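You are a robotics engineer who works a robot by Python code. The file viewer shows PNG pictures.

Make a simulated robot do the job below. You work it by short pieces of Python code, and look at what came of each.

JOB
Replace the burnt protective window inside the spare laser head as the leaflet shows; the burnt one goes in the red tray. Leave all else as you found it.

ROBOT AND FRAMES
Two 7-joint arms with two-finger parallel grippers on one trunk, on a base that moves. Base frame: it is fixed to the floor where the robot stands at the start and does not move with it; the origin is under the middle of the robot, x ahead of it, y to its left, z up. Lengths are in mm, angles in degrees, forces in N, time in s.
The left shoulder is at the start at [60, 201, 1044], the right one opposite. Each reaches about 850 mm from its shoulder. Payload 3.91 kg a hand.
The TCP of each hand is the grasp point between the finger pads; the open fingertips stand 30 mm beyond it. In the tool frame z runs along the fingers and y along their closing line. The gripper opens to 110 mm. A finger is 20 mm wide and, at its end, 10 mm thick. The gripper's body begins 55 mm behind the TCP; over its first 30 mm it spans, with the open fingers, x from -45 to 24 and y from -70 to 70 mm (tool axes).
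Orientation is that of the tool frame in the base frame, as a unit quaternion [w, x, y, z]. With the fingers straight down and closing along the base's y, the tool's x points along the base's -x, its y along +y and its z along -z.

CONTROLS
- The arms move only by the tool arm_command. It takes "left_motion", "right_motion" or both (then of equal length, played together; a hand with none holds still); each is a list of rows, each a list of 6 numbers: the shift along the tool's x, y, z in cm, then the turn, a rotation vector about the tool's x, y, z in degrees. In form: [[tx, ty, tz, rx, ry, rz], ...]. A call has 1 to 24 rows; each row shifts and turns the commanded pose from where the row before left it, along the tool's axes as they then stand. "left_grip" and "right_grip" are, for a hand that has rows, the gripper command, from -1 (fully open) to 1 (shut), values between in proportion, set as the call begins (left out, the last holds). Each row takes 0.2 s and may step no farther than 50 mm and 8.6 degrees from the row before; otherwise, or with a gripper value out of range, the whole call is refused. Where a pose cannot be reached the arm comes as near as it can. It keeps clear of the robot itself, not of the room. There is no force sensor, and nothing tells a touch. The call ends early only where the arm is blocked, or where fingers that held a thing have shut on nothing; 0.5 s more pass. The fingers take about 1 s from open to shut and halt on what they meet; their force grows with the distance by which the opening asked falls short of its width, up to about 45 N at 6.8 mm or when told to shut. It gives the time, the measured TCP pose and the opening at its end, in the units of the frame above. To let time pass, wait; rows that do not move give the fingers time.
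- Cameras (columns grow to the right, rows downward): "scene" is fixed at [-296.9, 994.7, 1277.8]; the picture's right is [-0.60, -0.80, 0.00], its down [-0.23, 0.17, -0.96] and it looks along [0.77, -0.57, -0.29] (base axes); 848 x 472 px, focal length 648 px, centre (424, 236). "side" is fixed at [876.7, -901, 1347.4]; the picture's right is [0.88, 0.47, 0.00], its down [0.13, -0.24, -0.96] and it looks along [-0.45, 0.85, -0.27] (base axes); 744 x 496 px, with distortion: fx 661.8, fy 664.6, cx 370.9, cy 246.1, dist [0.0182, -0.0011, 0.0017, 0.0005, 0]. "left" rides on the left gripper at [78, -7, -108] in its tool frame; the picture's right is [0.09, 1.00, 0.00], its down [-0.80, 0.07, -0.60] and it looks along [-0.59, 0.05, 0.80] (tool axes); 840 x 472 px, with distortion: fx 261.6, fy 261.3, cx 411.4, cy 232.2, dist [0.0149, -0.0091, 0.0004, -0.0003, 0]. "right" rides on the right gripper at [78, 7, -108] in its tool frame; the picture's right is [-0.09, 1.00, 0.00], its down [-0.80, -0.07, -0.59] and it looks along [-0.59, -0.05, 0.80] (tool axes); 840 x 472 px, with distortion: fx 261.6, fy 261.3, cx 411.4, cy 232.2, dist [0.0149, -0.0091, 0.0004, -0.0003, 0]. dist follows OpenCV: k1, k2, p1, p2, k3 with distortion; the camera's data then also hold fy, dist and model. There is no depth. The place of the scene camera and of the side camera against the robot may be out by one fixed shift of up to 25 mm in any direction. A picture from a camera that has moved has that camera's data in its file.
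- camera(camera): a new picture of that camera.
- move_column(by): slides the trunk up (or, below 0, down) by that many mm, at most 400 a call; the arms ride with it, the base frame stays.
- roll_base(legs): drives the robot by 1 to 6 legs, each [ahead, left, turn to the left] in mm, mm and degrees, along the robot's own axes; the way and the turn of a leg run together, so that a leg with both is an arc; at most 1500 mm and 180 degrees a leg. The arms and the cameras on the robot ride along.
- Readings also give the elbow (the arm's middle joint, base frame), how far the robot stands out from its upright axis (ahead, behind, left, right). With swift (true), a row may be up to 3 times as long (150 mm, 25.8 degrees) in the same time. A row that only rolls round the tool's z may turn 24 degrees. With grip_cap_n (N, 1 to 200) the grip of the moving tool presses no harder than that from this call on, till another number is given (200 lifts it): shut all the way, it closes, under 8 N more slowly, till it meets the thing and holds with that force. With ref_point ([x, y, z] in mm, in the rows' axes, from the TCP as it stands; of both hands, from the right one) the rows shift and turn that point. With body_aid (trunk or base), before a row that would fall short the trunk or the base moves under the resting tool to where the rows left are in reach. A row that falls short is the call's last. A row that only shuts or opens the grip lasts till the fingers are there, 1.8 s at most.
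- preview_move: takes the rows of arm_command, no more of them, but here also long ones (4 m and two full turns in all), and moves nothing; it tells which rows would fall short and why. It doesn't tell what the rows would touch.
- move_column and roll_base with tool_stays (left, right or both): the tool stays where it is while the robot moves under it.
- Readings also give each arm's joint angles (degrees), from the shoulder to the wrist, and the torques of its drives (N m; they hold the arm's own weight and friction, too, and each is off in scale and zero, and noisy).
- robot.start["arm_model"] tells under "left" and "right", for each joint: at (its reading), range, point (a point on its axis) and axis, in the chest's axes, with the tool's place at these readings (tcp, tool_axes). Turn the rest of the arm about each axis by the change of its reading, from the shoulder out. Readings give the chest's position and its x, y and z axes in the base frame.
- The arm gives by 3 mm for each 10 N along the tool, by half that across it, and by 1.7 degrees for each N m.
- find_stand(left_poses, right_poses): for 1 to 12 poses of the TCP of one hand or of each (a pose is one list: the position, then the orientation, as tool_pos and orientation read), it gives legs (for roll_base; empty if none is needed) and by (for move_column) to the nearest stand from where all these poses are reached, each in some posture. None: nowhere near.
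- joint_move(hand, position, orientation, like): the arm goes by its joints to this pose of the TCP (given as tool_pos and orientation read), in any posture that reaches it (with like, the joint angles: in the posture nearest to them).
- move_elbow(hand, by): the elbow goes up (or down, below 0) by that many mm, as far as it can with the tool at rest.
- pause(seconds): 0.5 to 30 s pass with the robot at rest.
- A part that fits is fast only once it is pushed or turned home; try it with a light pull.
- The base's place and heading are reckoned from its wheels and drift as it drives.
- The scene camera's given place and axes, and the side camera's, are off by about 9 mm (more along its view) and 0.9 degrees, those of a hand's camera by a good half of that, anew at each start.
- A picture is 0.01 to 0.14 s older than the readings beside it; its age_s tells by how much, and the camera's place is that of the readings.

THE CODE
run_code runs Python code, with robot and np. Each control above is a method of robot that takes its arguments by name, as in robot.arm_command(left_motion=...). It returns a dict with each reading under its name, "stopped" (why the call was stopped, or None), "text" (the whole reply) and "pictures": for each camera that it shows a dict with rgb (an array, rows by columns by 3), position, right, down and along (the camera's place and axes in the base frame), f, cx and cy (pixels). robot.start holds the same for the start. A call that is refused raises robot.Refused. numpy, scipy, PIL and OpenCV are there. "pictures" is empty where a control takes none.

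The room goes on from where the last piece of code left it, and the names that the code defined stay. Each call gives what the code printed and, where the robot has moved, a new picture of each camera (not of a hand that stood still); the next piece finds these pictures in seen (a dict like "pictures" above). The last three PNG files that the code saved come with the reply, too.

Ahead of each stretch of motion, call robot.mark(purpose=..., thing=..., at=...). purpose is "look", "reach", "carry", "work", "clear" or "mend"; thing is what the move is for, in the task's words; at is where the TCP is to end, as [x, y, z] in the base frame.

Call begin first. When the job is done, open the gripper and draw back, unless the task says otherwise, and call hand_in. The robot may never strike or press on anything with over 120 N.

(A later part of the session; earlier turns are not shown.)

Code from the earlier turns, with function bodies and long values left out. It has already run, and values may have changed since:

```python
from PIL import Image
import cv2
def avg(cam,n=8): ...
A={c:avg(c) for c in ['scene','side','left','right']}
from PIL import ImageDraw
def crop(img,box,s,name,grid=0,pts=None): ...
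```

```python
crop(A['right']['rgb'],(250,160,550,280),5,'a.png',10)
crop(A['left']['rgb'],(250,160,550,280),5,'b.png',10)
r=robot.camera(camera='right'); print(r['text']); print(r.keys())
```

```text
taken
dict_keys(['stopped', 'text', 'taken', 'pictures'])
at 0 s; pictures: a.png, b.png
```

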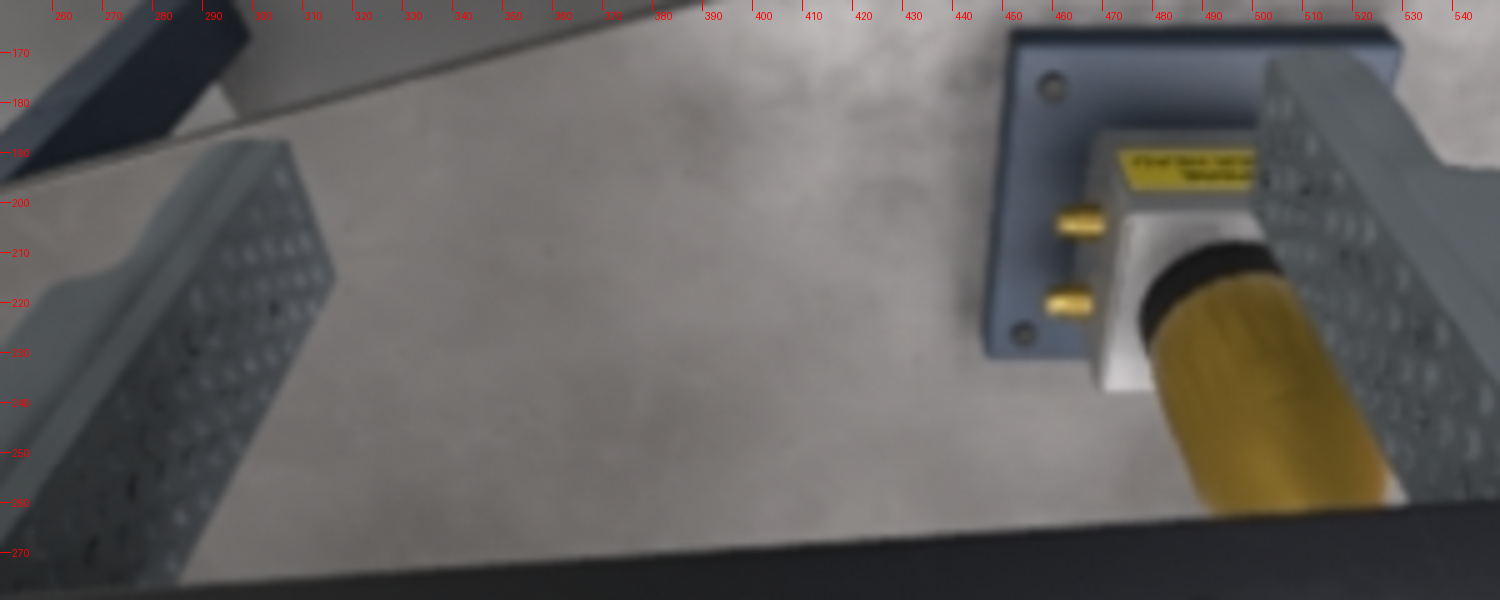

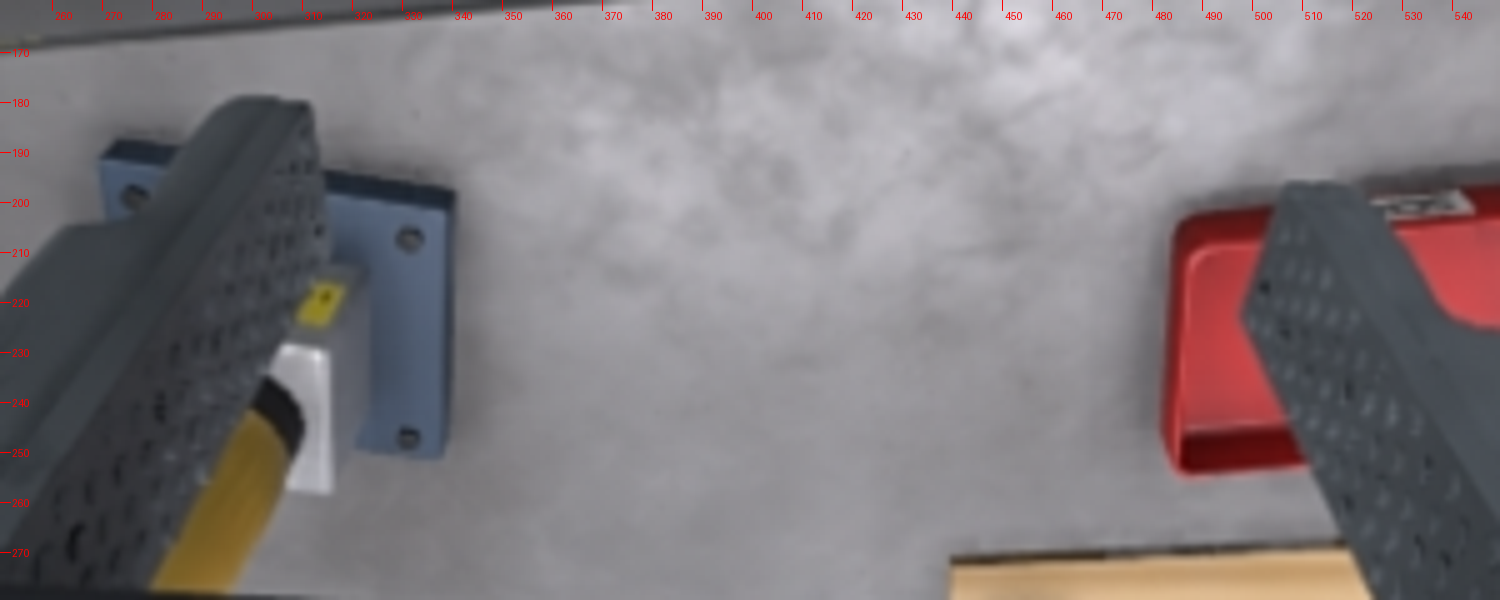

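```python
from scipy.spatial.transform import Rotation as Rot
from scipy.optimize import least_squares
np.set_printoptions(precision=2,suppress=True,linewidth=160)
def qR(q): return Rot.from_quat([q[1],q[2],q[3],q[0]]).as_matrix()
def Rq(R):
    x,y,z,w=Rot.from_matrix(R).as_quat(); return [w,x,y,z]
CAL={c:np.zeros(6) for c in A}   # shift (camera axes), rotvec deg
def cam(p,c,cal=None):
    d=(CAL if cal is None else cal)[c]
    R=np.array([p['right'],p['down'],p['along']],float).T
    U,_,Vt=np.linalg.svd(R); R=U@Vt
    return np.array(p['position'],float)+R@d[:3], R@Rot.from_rotvec(np.radians(d[3:])).as_matrix()
def proj(p,c,X,cal=None):
    o,R=cam(p,c,cal); Y=(np.atleast_2d(X)-o)@R
    x=Y[:,0]/Y[:,2];y=Y[:,1]/Y[:,2]
    if 'dist' in p:
        k1,k2,p1,p2,k3=p['dist']; r2=x*x+y*y; g=1+k1*r2+k2*r2*r2+k3*r2**3
        x,y=x*g+2*p1*x*y+p2*(r2+2*x*x), y*g+p1*(r2+2*y*y)+2*p2*x*y
    return np.stack([p['f']*x+p['cx'],p.get('fy',p['f'])*y+p['cy']],1)
def ray(p,c,uv):
    o,R=cam(p,c)
    K=np.array([[p['f'],0,p['cx']],[0,p.get('fy',p['f']),p['cy']],[0,0,1]])
    xy=cv2.undistortPoints(np.array([[uv]],float),K,np.array(p.get('dist',np.zeros(5)),float))[0,0]
    d=R@np.array([xy[0],xy[1],1]); return o,d/np.linalg.norm(d)
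def onz(p,c,uv,z):
    o,d=ray(p,c,uv); return o+d*(z-o[2])/d[2]
def px(X,Y,o,s): return np.array([o[0]+X/s-.5,o[1]+Y/s-.5])
S=robot.start
V={'scene0':(A['scene'],'scene'),'side0':(A['side'],'side'),'left0':(A['left'],'left'),'right0':(A['right'],'right')}
OBS=[];FIX=[]
def add(v,o,s,d,sig=.4):
    for n,(X,Y) in d.items(): OBS.append((v,n,px(X,Y,o,s),sig))
add('side0',(340,240),6,dict(b00=(141,977),b10=(540,1107),b11=(744,914),p00=(61,1004),p10=(568,1172),p11=(818,924),tip=(467,82)))
add('scene0',(550,125),8,dict(b01=(471,935),b11=(191,847),b00=(737,878),p01=(470,972),p11=(122,862),p00=(808,898),tip=(521,110)))
add('right0',(430,150),6,dict(b00=(183,165),b10=(149,461),p00=(137,114),p01=(604,115),p10=(105,491),w00=(1178,551),win=(1286,657)),.5)
add('left0',(250,165),5,dict(b00=(135,173),b01=(409,214),b11=(408,413),p00=(100,132),p01=(455,184),p11=(444,433),w00=(951,541)),.5)
add('side0',(440,265),6,dict(w00=(692,491),w10=(1475,599),w11=(1391,264),w01=(748,187),win=(868,408)))
add('scene0',(380,220),10,dict(w00=(866,302),w10=(215,118),win=(601,213)))
add('right0',(680,100),8,dict(w01=(727,935)),.7)
def T(r,h): return np.array(r[h+'_tool_pos'],float),qR(r[h+'_orientation'])
def tp(r,h,x):
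    o,R=T(r,h); return o+R@np.array(x,float)
def fix(v,X,uv,sig=.5): FIX.append((v,np.array(X),uv,sig))
fix('side0',tp(S,'right',(0,-60,30)),px(323,1192.5,(170,50),7)); fix('side0',tp(S,'right',(0,60,30)),px(752,1061,(170,50),7))
fix('side0',tp(S,'left',(0,-60,30)),px(991.5,736,(170,50),7)); fix('side0',tp(S,'left',(0,60,30)),px(1253.5,678,(170,50),7))
fix('scene0',tp(S,'left',(0,60,30)),px(256,962.5,(620,0),9)); fix('scene0',tp(S,'left',(0,-60,30)),px(648.5,924.5,(620,0),9))
for x,uv in [((10,-55,30),(288,138)),((-10,-55,30),(337,278)),((10,55,30),(1268,55)),((-10,55,30),(1252,205))]:
    fix('right0',tp(S,'right',x),px(*uv,(250,160),5),1)
for x,uv in [((10,-55,30),(312,100)),((-10,-55,30),(332,255)),((10,55,30),(1285,182)),((-10,55,30),(1240,315))]:
    fix('left0',tp(S,'left',x),px(*uv,(250,160),5),1)
for v,X,uv,s in FIX: print(v,proj(*V[v],X)[0]-uv)
def model(g):
    cx,cy,yaw,zp,hp,hb,zb,ztip,wx,wy,wyaw,wa,wb,zw,nx,ny,nz=g
    M={}
    c,s=np.cos(np.radians(yaw)),np.sin(np.radians(yaw)); c2,s2=np.cos(np.radians(wyaw)),np.sin(np.radians(wyaw))
    for i in (0,1):
        for j in (0,1):
            a,b=2*i-1,2*j-1
            M[f'p{i}{j}']=np.array([cx+hp*(c*a-s*b),cy+hp*(s*a+c*b),zp])
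            M[f'b{i}{j}']=np.array([cx+hb*(c*a-s*b),cy+hb*(s*a+c*b),zb])
            M[f'w{i}{j}']=np.array([wx+c2*a*wa-s2*b*wb,wy+s2*a*wa+c2*b*wb,zw])
    M['tip']=np.array([cx,cy,ztip]); M['win']=np.array([nx,ny,nz]); return M
G=np.array([500,-130,0,920,55,45,922,1090,700,280,0,90,120,910,650,190,920.])
def solve(verbose=True):
    global G
    cs=list(CAL)
    def res(x):
        cal={c:x[6*i:6*i+6] for i,c in enumerate(cs)}; M=model(x[24:]); r=[]
        for v,n,uv,s in OBS: r+=list((proj(*V[v],M[n],cal)[0]-uv)/s)
        for v,X,uv,s in FIX: r+=list((proj(*V[v],X,cal)[0]-uv)/s)
        for c in cs:
            r+=list(cal[c]/(np.array([15,15,15,.7,.7,.7]) if c in('scene','side') else np.array([3,3,4,.4,.4,.4])))
        return np.array(r)
    s=least_squares(res,np.concatenate([CAL[c] for c in cs]+[G]),loss='soft_l1',f_scale=2)
    for i,c in enumerate(cs): CAL[c]=s.x[6*i:6*i+6]
    G=s.x[24:]; sd=np.sqrt(np.diag(np.linalg.inv(s.jac.T@s.jac)))
    print(CAL); print('G',G); print('sd',sd[24:]); M=model(G)
    if verbose:
        for v,n,uv,_ in OBS: print(v,n,proj(*V[v],M[n])[0]-uv,end='; ')
        for v,X,uv,_ in FIX: print(v,proj(*V[v],X)[0]-uv,end='; ')
solve()
```

```text
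side0 [12.31 -4.1 ]
side0 [ 9.83 -3.33]
side0 [ 7.42 -2.36]
side0 [ 6.42 -2.12]
scene0 [  3.38 -13.54]
scene0 [  4.5 -12.6]
right0 [8.65 9.56]
right0 [8.54 9.29]
right0 [ 2.05 10.72]
right0 [ 1.23 10.59]
left0 [ 3.4  -0.58]
left0 [ 3.71 -1.3 ]
left0 [-0.44 -1.93]
left0 [-1.01 -0.42]
{'scene': array([ -1.75, -12.39, -13.73,   0.35,   0.08,   0.21]), 'side': array([ 7.43, -5.25, 17.62,  0.05,  0.2 , -0.15]), 'left': array([ 0.44, -1.87,  2.99, -0.33,  0.13, -0.24]), 'right': array([ 2.44,  4.6 ,  5.2 , -0.21,  0.18,  0.08])}
G [ 545.71 -127.12   -4.91  900.92   63.59   50.52  905.42 1109.7   748.94  310.42    8.6    98.88  130.02  891.06  708.93  207.59  908.  ]
sd [1.41 1.04 0.2  1.6  0.34 0.29 1.58 0.78 1.98 2.87 0.22 0.57 0.93 1.85 1.95 2.45 1.81]
side0 b00 [ 0.09 -0.05]; side0 b10 [ 0.09 -0.01]; side0 b11 [ 0.06 -0.  ]; side0 p00 [-0.03 -0.09]; side0 p10 [-0.26  0.12]; side0 p11 [ 0.13 -0.03]; side0 tip [0.02 0.05]; scene0 b01 [-0.02  0.19]; scene0 b11 [0.09 0.01]; scene0 b00 [-0.1   0.06]; scene0 p01 [0.27 0.21]; scene0 p11 [ 0.01 -0.39]; scene0 p00 [-0.14  0.1 ]; scene0 tip [-0.07 -0.08]; right0 b00 [0.1  0.13]; right0 b10 [-0.02  0.45]; right0 p00 [0.23 0.1 ]; right0 p01 [ 0.21 -0.56]; right0 p10 [-0.42 -0.37]; right0 w00 [-0.27 -0.03]; right0 win [0.2  0.49]; left0 b00 [0.13 0.12]; left0 b01 [0.18 0.09]; left0 b11 [ 0.49 -0.04]; left0 p00 [-0.11 -0.05]; left0 p01 [-1.5   0.13]; left0 p11 [-0.14 -0.07]; left0 w00 [0.36 0.01]; side0 w00 [-0.09 -0.08]; side0 w10 [-0.06 -0.04]; side0 w11 [-0.   -0.31]; side0 w01 [0.35 0.41]; side0 win [-0.15  0.2 ]; scene0 w00 [ 0.31 -0.2 ]; scene0 w10 [-0.25  0.06]; scene0 win [-0.    0.04]; right0 w01 [-0.1  -0.47]; side0 [ 0.12 -0.03]; side0 [0.15 0.07]; side0 [-0.28 -0.17]; side0 [-0.19 -0.08]; scene0 [-0.33 -0.13]; scene0 [0.21 0.07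]; right0 [-0.08 -0.65]; right0 [0.82 0.73]; right0 [ 0.08 -0.61]; right0 [-0.79  1.07]; left0 [ 0.03 -0.33]; left0 [ 0.58 -0.55]; left0 [ 0.23 -0.53]; left0 [-0.77  1.28];
at 0 s; pictures: none, as the robot has not moved
```

```python
def onaxis(p,c,uv,xy):
    o,d=ray(p,c,uv); n=np.array([xy[0]-o[0],xy[1]-o[1],0]); L=np.linalg.norm(n); n/=L
    X=o+d*L/(d@n); t=np.array([n[1],-n[0],0]); return np.array([(X-[xy[0],xy[1],0])@t,X[2]])
H=G[:2].copy()
for n,uv in dict(tipL=(451,82),tipR=(484,82),nzL=(409,203),nzR=(524,203),nzbL=(408,263),nzbR=(522,263),shL=(341,398),shR=(584,398),knL=(335,480),knR=(585,480),botL=(331,632),botR=(581,636),blkL=(337,718),blkR=(572,722)).items():
    print(n,onaxis(A['side'],'side',px(*uv,(340,240),6),H))
N=G[14:16]
for n,uv in dict(L=(797,403),R=(940,413),bL=(797,440),bR=(936,452)).items(): print(n,onaxis(A['side'],'side',px(*uv,(440,265),6),N))
M=model(G)
print('table',onaxis(A['side'],'side',px(566,1248,(340,240),6),M['p10'][:2]),onaxis(A['side'],'side',px(1473,627,(440,265),6),M['w10'][:2]),onaxis(A['scene'],'scene',px(468,1036,(550,125),8),M['p01'][:2]))
print({k:v for k,v in M.items()})
for uv in [(100,230),(485,268),(515,113),(172,80)]: print('tray',onz(A['side'],'side',px(*uv,(440,265),6),915))
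for uv in [(370,370),(180,868),(975,690),(1237,165)]: print('trayR',onz(A['right'],'right',px(*uv,(680,100),8),915))
for uv in [(588,404),(566,433),(595,493),(700,432),(744,455),(270,495),(466,226),(675,240),(744,378)]: print('cloth/table',onz(A['side'],'side',uv,883))
```

```text
tipL [  -3.46 1109.68]
tipR [   3.61 1109.85]
nzL [ -11.99 1082.22]
nzR [  12.88 1082.91]
nzbL [ -11.96 1068.54]
nzbR [  12.79 1069.26]
shL [ -26.14 1036.9 ]
shR [  27.12 1038.6 ]
knL [ -27.22 1017.61]
knR [  27.9  1019.47]
botL [-27.64 981.31]
botR [ 28.1  982.42]
blkL [-26.03 960.5 ]
blkR [ 26.69 961.59]
L [-18.81 907.14]
R [ 19.27 909.66]
bL [-17.92 896.03]
bR [ 19.23 897.94]
table [  0.39 883.41] [  0.52 883.14] [  0.2  884.19]
{'p00': array([ 476.91, -185.03,  900.92]), 'b00': array([ 491.05, -173.12,  905.42]), 'w00': array([670.62, 167.07, 891.06]), 'p01': array([487.8 , -58.31, 900.92]), 'b01': array([499.7 , -72.46, 905.42]), 'w01': array([631.73, 424.19, 891.06]), 'p10': array([ 603.62, -195.92,  900.92]), 'b10': array([ 591.71, -181.78,  905.42]), 'w10': array([866.16, 196.65, 891.06]), 'p11': array([614.51, -69.21, 900.92]), 'b11': array([600.37, -81.11, 905.42]), 'w11': array([827.27, 453.77, 891.06]), 'tip': array([ 545.71, -127.12, 1109.7 ]), 'win': array([708.93, 207.59, 908.  ])}
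tray [474.71 221.42 915.  ]
tray [588.97 246.36 915.  ]
tray [558.08 394.6  915.  ]
tray [443.99 372.67 915.  ]
trayR [471.3  222.94 915.  ]
trayR [583.77 248.42 915.  ]
trayR [552.6  399.75 915.  ]
trayR [441.81 373.81 915.  ]
cloth/table [753.34   9.62 883.  ]
cloth/table [742.25 -82.2  883.  ]
cloth/table [ 797.35 -192.86  883.  ]
cloth/table [895.26   4.33 883.  ]
cloth/table [944.85 -27.71 883.  ]
cloth/table [ 478.76 -368.03  883.  ]
cloth/table [241.81 921.45 883.  ]
cloth/table [ 793.52 1044.15  883.  ]
cloth/table [947.59 206.72 883.  ]
at 0 s; pictures: none, as the robot has not moved
```

```python
R0=np.diag([-1.,1,-1])
def Ry(yaw): return Rot.from_euler('z',yaw,degrees=True).as_matrix()@R0
def pose(p,yaw): return [float(a) for a in p]+[float(a) for a in Rq(Ry(yaw))]
r=robot.find_stand(left_poses=[pose((546,-127,1040),-30),pose((546,-127,1100),-30),pose((709,208,926),-30),pose((680,290,926),-30),pose((515,310,930),-30)],right_poses=[pose((546,-127,1058),0),pose((546,-127,1150),0)])
print(r['text'])
print(onz(A['left'],'left',(410,45),250),onz(A['left'],'left',(465,15),250),onz(A['left'],'left',(410,90),200),onz(A['right'],'right',(450,12),250))
AM=S['arm_model']
def fk(h,q):
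    m=AM[h]; Tm=np.eye(4)
    for i in range(7):
        a=np.array(m['axis'][i]);a/=np.linalg.norm(a); p=np.array(m['point'][i]); R=Rot.from_rotvec(a*np.radians(q[i]-m['at'][i])).as_matrix()
        E=np.eye(4);E[:3,:3]=R;E[:3,3]=p-R@p; Tm=Tm@E
    return Tm[:3,:3]@m['tcp']+Tm[:3,3],Tm[:3,:3]@np.array(m['tool_axes']).T
for h in AM:
    p=np.array(AM[h]['point']); print(np.linalg.norm(p[3]-p[1]),np.linalg.norm(p[5]-p[3]))
def rows_for(p0,Ra,way):
    rows=[];p=np.array(p0,float);R=Ra
    for q,Rn in way:
        rows.append([float(a) for a in np.concatenate([R.T@(np.array(q)-p)/10,np.degrees(Rot.from_matrix(R.T@Rn).as_rotvec())])]); p=np.array(q,float);R=Rn
    return rows
print(robot.preview_move(left_motion=rows_for(*T(S,'left'),[((639,208,1000),Ry(-30)),((639,208,926),Ry(-30)),((709,208,926),Ry(-30))]))['text'])
print(robot.preview_move(right_motion=rows_for(*T(S,'right'),[((476,-127,1160),Ry(-130)),((476,-127,1058),Ry(-130)),((476,-127,1058),Ry(0)),((476,-127,1058),Ry(100)),((476,-127,1058),Ry(190))]))['text'])
```

```text
legs: [[75.0, 0.0, 0.0], [0.0, 0.0, -15.0]]
by: 100.0
[246.35  54.49 250.  ] [152.62 222.56 250.  ] [387.34  66.82 200.  ] [ 249.57 -110.05  250.  ]
337.9755760406364 312.0291172310687
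338.01920063807023 312.0692711562611
left hand would fall short: row 3 (row 3: joint 4 at its end (1 is at the shoulder); short by 5.0 mm and 0.0 degrees; the last pose is in reach with the trunk moved by 50.0 mm; with body_aid the robot looks for a place from which the rows are in reach)
every row is in reach
at 0 s; pictures: scene, side
```

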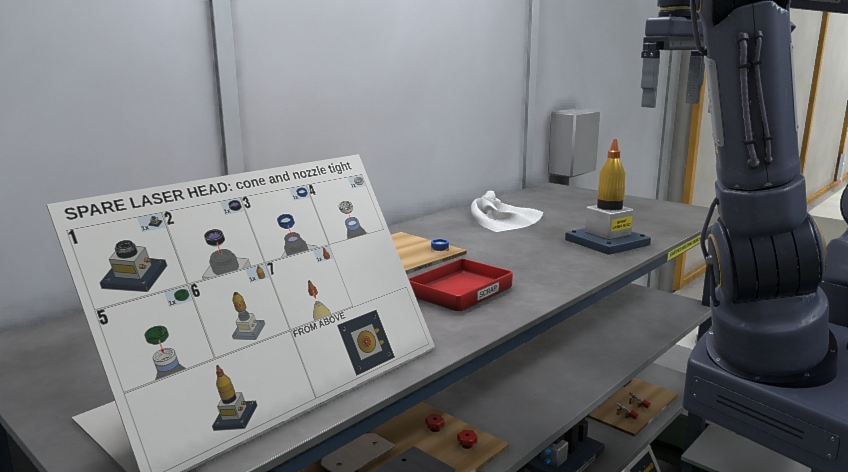

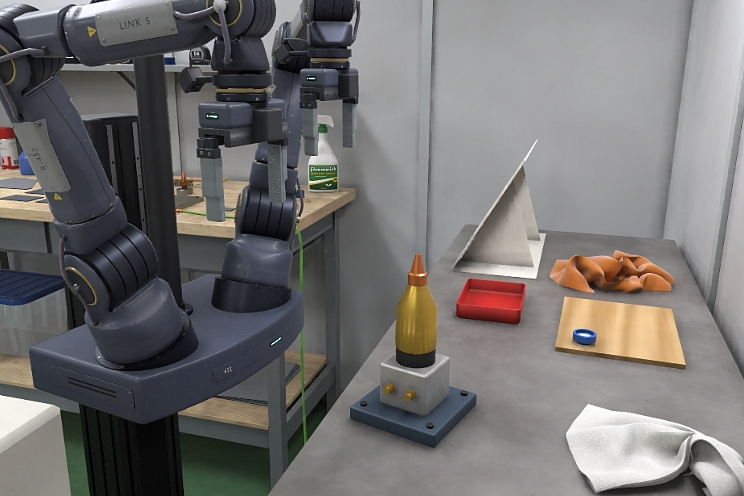

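```python
for dx in (75,55):
    print(robot.preview_move(left_motion=rows_for(*T(S,'left'),[((546-dx,-127,1130),Ry(-30)),((546-dx,-127,1040),Ry(-30)),((546-dx,-127,1100),Ry(-30)),((709-dx,208,1000),Ry(-30)),((709-dx,208,926),Ry(-30)),((680-dx,350,926),Ry(-30)),((515-dx,310,926),Ry(-30))]))['text'])
    print(robot.preview_move(right_motion=rows_for(*T(S,'right'),[((546-dx,-127,1160),Ry(-135)),((546-dx,-127,1058),Ry(-135)),((546-dx,-127,1058),Ry(0)),((546-dx,-127,1058),Ry(100)),((546-dx,-127,1058),Ry(190)),((546-dx,-127,1150),Ry(190)),((480-dx,-330,1150),Ry(100))]))['text'])
```

```text
every row is in reach
every row is in reach
every row is in reach
every row is in reach
at 0 s; pictures: scene, side
```

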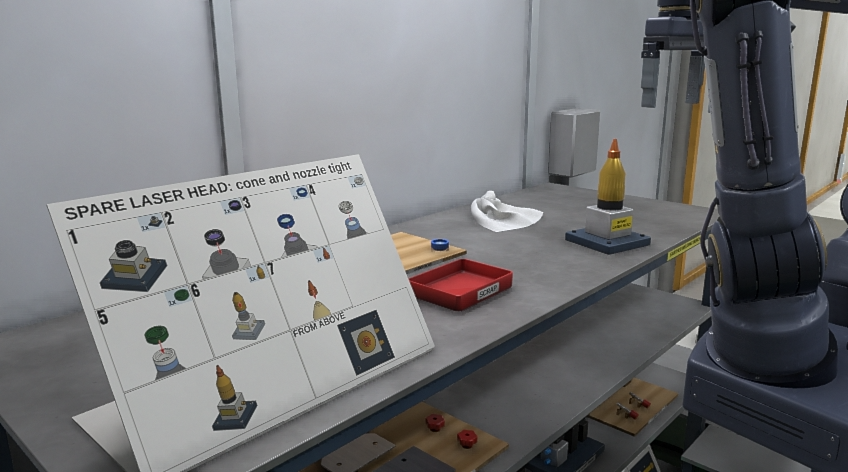

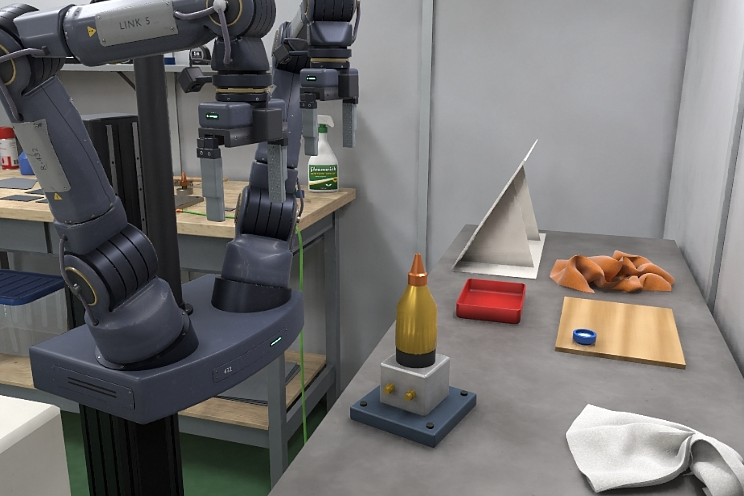

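```python
robot.mark(purpose='reach',thing='cone of the spare laser head',at=[446,-248,1202])
last=robot.roll_base(legs=[[75,0,0]]); print(last['text'])
S1=last
B={c:avg(c) for c in ['scene','side','left','right']}
crop(B['right']['rgb'],(420,90,800,280),4,'a.png',10)
crop(B['left']['rgb'],(230,130,600,290),4,'b.png',10)
crop(B['side']['rgb'],(220,50,430,240),7,'c.png',10)
```

```text
t: 1.6
left_tool_pos: [377.5, 64.1, 1234.0]
left_orientation: [-0.001, 0.0, 1.0, 0.0]
left_opening: 110.2
left_joint angles: [-47.5, 7.9, 0.2, 84.0, -13.7, 103.0, 46.3]
left_joint torques: [-1.8, -4.02, 1.47, -5.7, 0.0, -0.08, 0.0]
left_elbow: [164.3, 284.4, 1369.1]
right_tool_pos: [444.3, -247.8, 1201.3]
right_orientation: [0.0, 0.001, 1.0, 0.001]
right_opening: 109.8
right_joint angles: [5.2, 1.5, 20.5, 85.1, -20.0, 98.4, 13.3]
right_joint torques: [-2.51, -5.98, 2.19, -5.53, -0.03, -0.11, -0.03]
right_elbow: [141.3, -317.4, 1362.6]
trunk travel left (down, up): [-488.0, 102.0]
robot x, y, heading: [75.8, 0.8, 0.0]
stands out: [416.0, 287.0, 362.0, 388.0]
chest position: [74.6, -0.4, 1044.6]
chest axes: [[1.0, -0.0003, -0.0009], [0.0003, 1.0, 0.0003], [0.0009, -0.0003, 1.0]]
at 2 s; pictures: scene, right, left, side, a.png, b.png, c.png
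```

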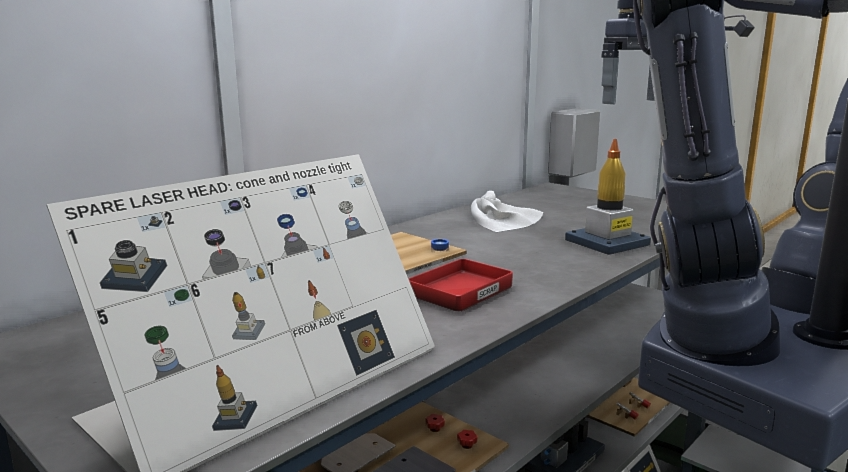

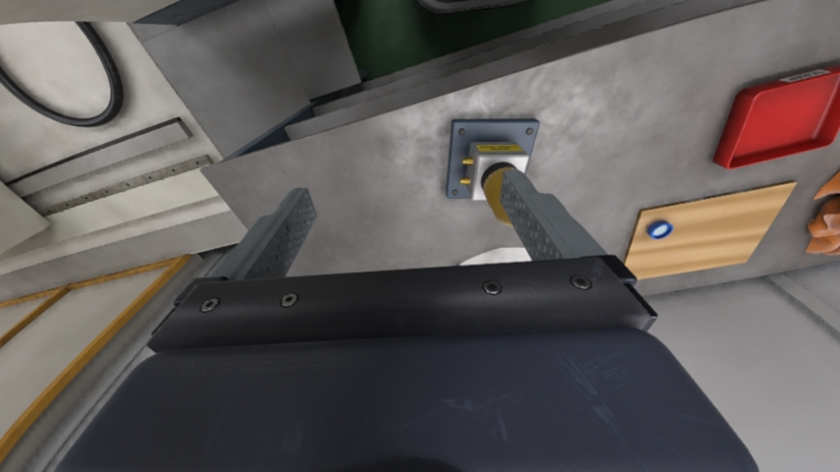

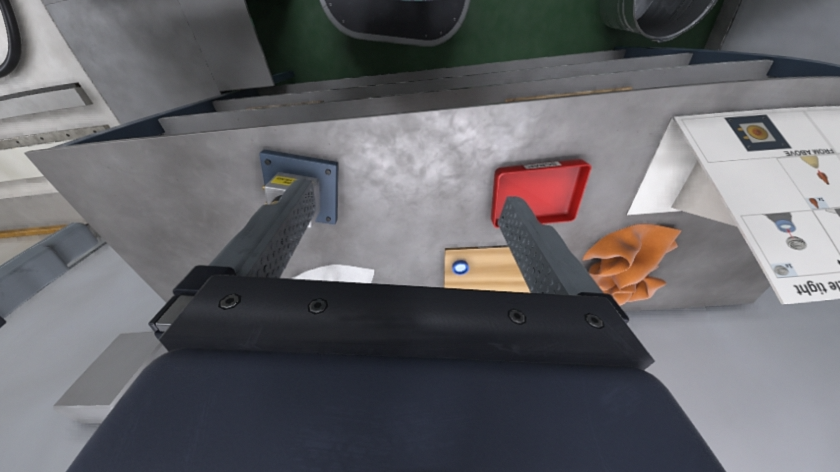

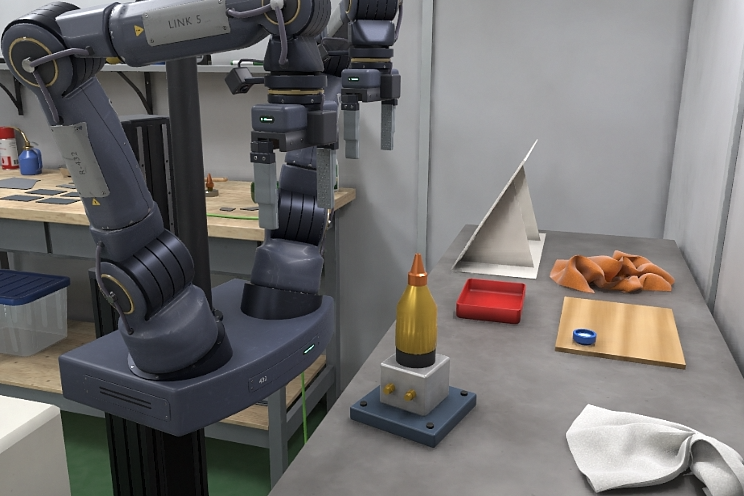

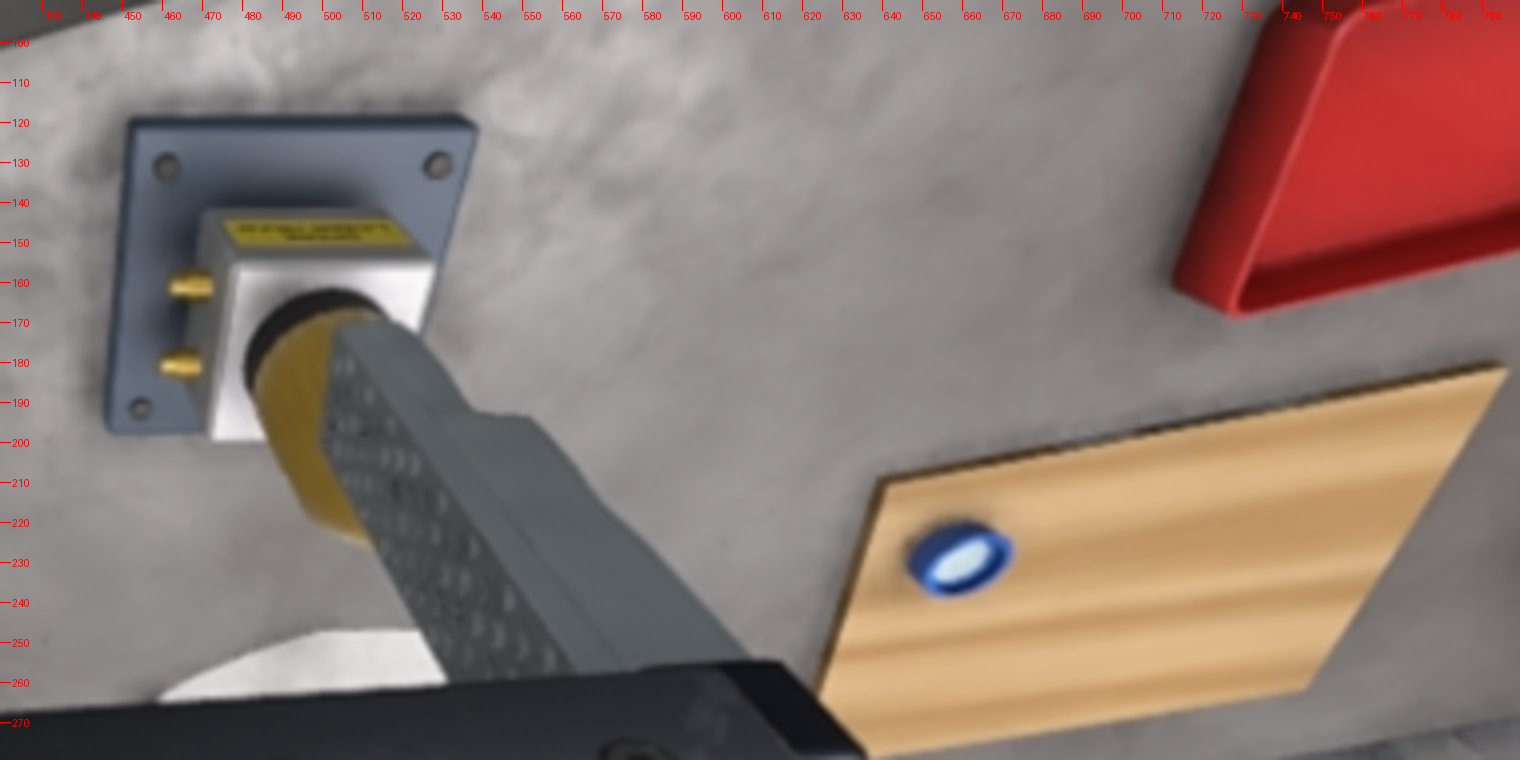

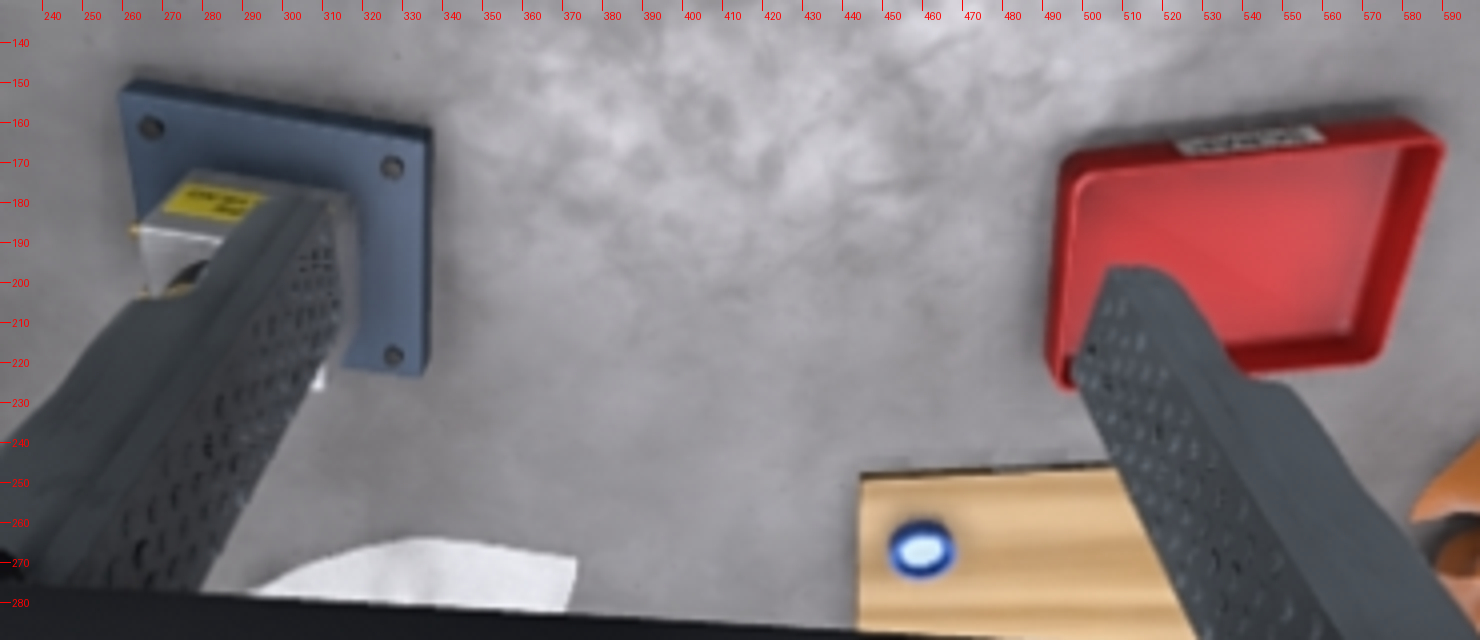

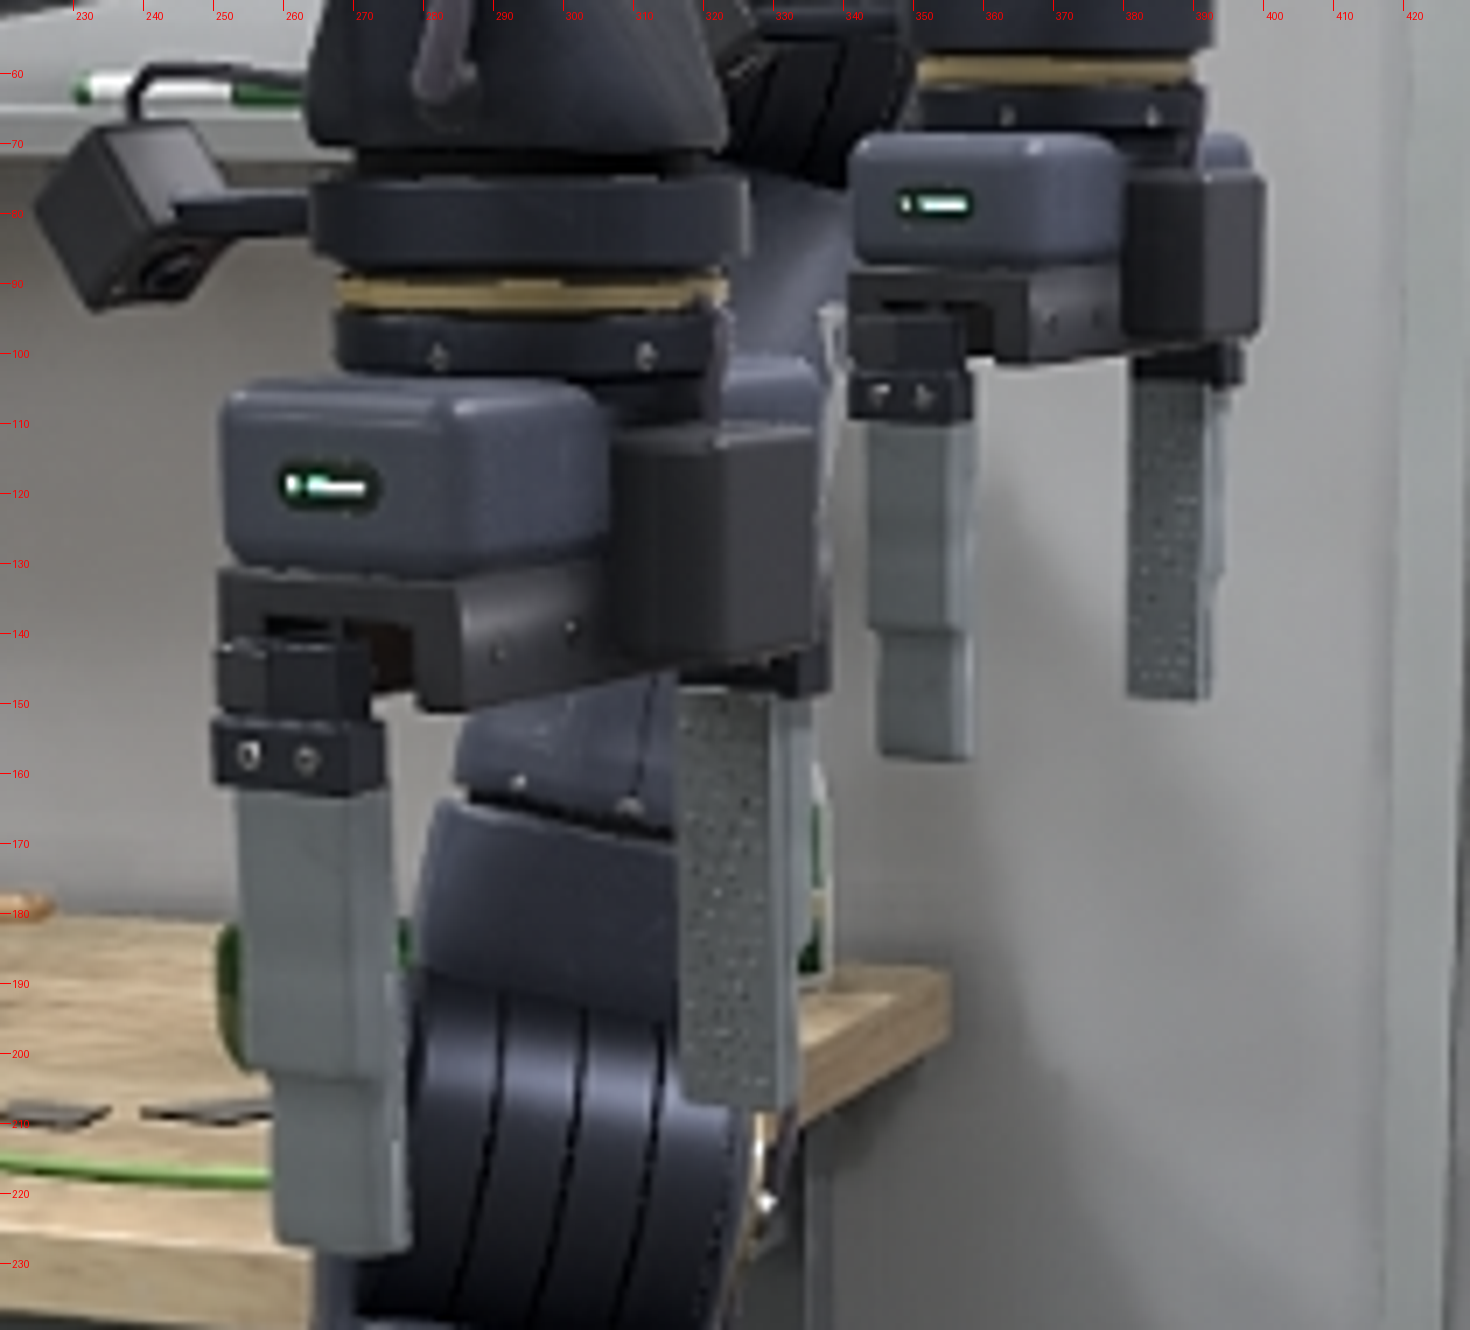

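```python
for h in ('left','right'):
    print(A[h]['position'],B[h]['position'],B[h]['position']-A[h]['position'],(B[h]['right']-A[h]['right'])*1000,(B[h]['along']-A[h]['along'])*1000)
    print(fk(h,S[h+'_joint angles'])[0],fk(h,S1[h+'_joint angles'])[0])
for c in B: V[c+'1']=(B[c],c)
add('right1',(420,90),4,dict(b00=(167,167),b01=(439,165),b10=(141,409),p00=(134,129),p01=(479,128),p10=(109,434),w00=(887,485),w01=(1509,368),w11=(1307,689),win=(965,563)),.5)
add('left1',(230,130),4,dict(b00=(151,128),b01=(392,168),b11=(393,356),p00=(120,93),p11=(423,376),w00=(861,479),win=(921,553)),.5)
fix('side1',tp(S1,'right',(0,-60,30)),px(344,1245,(220,50),7)); fix('side1',tp(S1,'right',(0,60,30)),px(741,1101,(220,50),7))
fix('side1',tp(S1,'left',(0,-60,30)),px(926,756,(220,50),7)); fix('side1',tp(S1,'left',(0,60,30)),px(1169,696,(220,50),7))
solve()
```

```text
[ 223.9   55.7 1342. ] [ 299.2   56.6 1342.8] [75.3  0.9  0.8] [ 0.7  0.1 -1.9] [ 2.1 -1.7  1.5]
[300.08  64.11 191.13] [299.58  64.63 191.13]
[ 291.6 -240.2 1308.3] [ 365.2 -240.2 1309.5] [73.6  0.   1.2] [ 1.5 -0.1  0.3] [-0.7 -0.6 -0.4]
[ 368.33 -247.09  158.29] [ 368.2  -246.93  158.79]
{'scene': array([ -2.24, -12.44, -18.1 ,   0.3 ,   0.02,   0.21]), 'side': array([ 6.01, -6.8 , 12.07, -0.1 ,  0.34, -0.08]), 'left': array([ 0.44, -1.56,  2.44, -0.22,  0.15, -0.12]), 'right': array([ 3.19,  4.54,  4.94, -0.26, -0.12,  0.12])}
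G [ 547.24 -128.11   -5.07  899.21   63.79   50.74  903.71 1109.18  752.88  309.71    8.53   99.3   129.67  888.87  712.28  206.77  905.79]
sd [0.91 0.81 0.16 1.21 0.25 0.22 1.19 0.68 1.44 2.15 0.17 0.44 0.73 1.46 1.4  1.74 1.45]
side0 b00 [ 0.21 -0.02]; side0 b10 [0.11 0.06]; side0 b11 [ 0.06 -0.06]; side0 p00 [ 0.19 -0.1 ]; side0 p10 [-0.27  0.13]; side0 p11 [ 0.03 -0.11]; side0 tip [0.03 0.12]; scene0 b01 [-0.13  0.22]; scene0 b11 [ 0.11 -0.01]; scene0 b00 [-0.06  0.1 ]; scene0 p01 [0.12 0.22]; scene0 p11 [ 0.08 -0.43]; scene0 p00 [-0.16  0.13]; scene0 tip [-0.05 -0.2 ]; right0 b00 [0.18 0.14]; right0 b10 [0.1  0.43]; right0 p00 [0.36 0.16]; right0 p01 [ 0.36 -0.45]; right0 p10 [-0.24 -0.42]; right0 w00 [0.01 0.25]; right0 win [0.26 0.73]; left0 b00 [0.1  0.83]; left0 b01 [0.12 0.79]; left0 b11 [0.35 0.61]; left0 p00 [-0.08  0.73]; left0 p01 [-1.62  0.89]; left0 p11 [-0.33  0.55]; left0 w00 [-0.05  0.59]; side0 w00 [ 0.04 -0.06]; side0 w10 [-0.05 -0.05]; side0 w11 [-0.04 -0.31]; side0 w01 [0.26 0.4 ]; side0 win [-0.23  0.34]; scene0 w00 [ 0.14 -0.15]; scene0 w10 [-0.18  0.06]; scene0 win [0.14 0.1 ]; right0 w01 [-0.    0.01]; right1 b00 [-0.21  0.29]; right1 b01 [-0.12  0.22]; right1 b10 [-0.06  0.34]; right1 p00 [-0.29 -0.14]; right1 p01 [-0.   -0.62]; right1 p10 [-0.44 -0.5 ]; right1 w00 [-0.13 -0.11]; right1 w01 [ 0.45 -0.33]; right1 w11 [-0.75 -0.26]; right1 win [-0.01  0.52]; left1 b00 [ 0.12 -0.75]; left1 b01 [ 0.13 -0.81]; left1 b11 [ 0.47 -0.64]; left1 p00 [-0.15 -1.62]; left1 p11 [ 0.11 -0.68]; left1 w00 [ 0.11 -0.45]; left1 win [ 0.34 -0.3 ]; side0 [ 0.8  -0.09]; side0 [ 0.19 -0.13]; side0 [-0.75 -0.45]; side0 [-0.93 -0.49]; scene0 [-0.24 -0.14]; scene0 [0.21 0.01]; right0 [ 0.31 -0.53]; right0 [1.27 0.72]; right0 [ 0.04 -0.8 ]; right0 [-0.7   0.88]; left0 [0.25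 0.04]; left0 [ 0.8  -0.29]; left0 [-0.3  -0.64]; left0 [-1.15  1.11]; side1 [-0.63  0.01]; side1 [-0.54 -0.06]; side1 [0.68 0.57]; side1 [0.44 0.22];
at 2 s; pictures: none, as the robot has not moved
```

```python
CMD={'right':[np.array([444.3,-247.5,1201.2]),0.],'left':[np.array([376.7,63.3,1234.5]),0.]}
LOG=[]
def gv(mm): return float(np.clip(1-2*mm/110,-1,1))
def ease(n):
    w=np.array([min(1,(i+.7)/2.2,(n-i-.3)/2.2) for i in range(n)]); return np.cumsum(w)/w.sum()
def line(h,p,yaw=None,v=40,w=8.4,n=None,frm=None):
    p0,y0=frm if frm is not None else CMD[h]; p0=np.array(p0,float); p=np.array(p,float); yaw=y0 if yaw is None else yaw
    if n is None:
        n=1
        while np.max(np.diff(np.r_[0,ease(n)]))*max(np.linalg.norm(p-p0)/v,abs(yaw-y0)/w)>1: n+=1
    return [(p0+(p-p0)*s,y0+(yaw-y0)*s) for s in ease(n)]
def mk(h,way): return rows_for(CMD[h][0],Ry(CMD[h][1]),[(p,Ry(y)) for p,y in way])
def yawof(r,h,near):
    R=qR(r[h+'_orientation']); e=np.degrees(Rot.from_matrix(R@Ry(near).T).as_rotvec()); return e
def rep(r,h):
    print(h,'t',r['t'],'stop',r['stopped'],'pos',r[h+'_tool_pos'],'err',np.array(r[h+'_tool_pos'])-CMD[h][0],'yaw',round(CMD[h][1],1),'rot err',yawof(r,h,CMD[h][1]),'open',r[h+'_opening'],'\n   q',r[h+'_joint angles'],'tau',r[h+'_joint torques'])
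def go(h,way,grip=None,**kw):
    global last
    a={h+'_motion':mk(h,way)}
    if grip is not None: a[h+'_grip']=grip
    r=robot.arm_command(**a,**kw); last=r
    CMD[h]=[np.array(way[-1][0],float),way[-1][1]]; LOG.append((h,CMD[h][0].copy(),CMD[h][1],{k:v for k,v in r.items() if k!='pictures'})); rep(r,h)
    if r['stopped']: print(r['text'])
    return r
robot.mark(purpose='reach',thing='cone of the spare laser head',at=[547,-128,1152])
S2=go('right',line('right',(547,-128,1152),-122),grip=gv(80))
C={c:avg(c) for c in ['scene','side','right']}
crop(C['right']['rgb'],(300,70,520,290),5,'a.png',10)
crop(C['side']['rgb'],(350,170,490,310),7,'b.png',10)
crop(C['scene']['rgb'],(570,80,660,170),10,'c.png',10)
```

```text
right t 5.5 stop None pos [549.1, -128.3, 1152.7] err [ 2.1 -0.3  0.7] yaw -122.0 rot err [ 0.14  0.21 -0.1 ] open 80.3 
   q [-16.4, 24.5, 10.2, 72.8, -22.1, 92.2, 149.0] tau [-4.42, -10.54, 2.45, -5.79, 0.01, -0.08, -0.04]
at 5 s; pictures: scene, right, side, a.png, b.png, c.png
```

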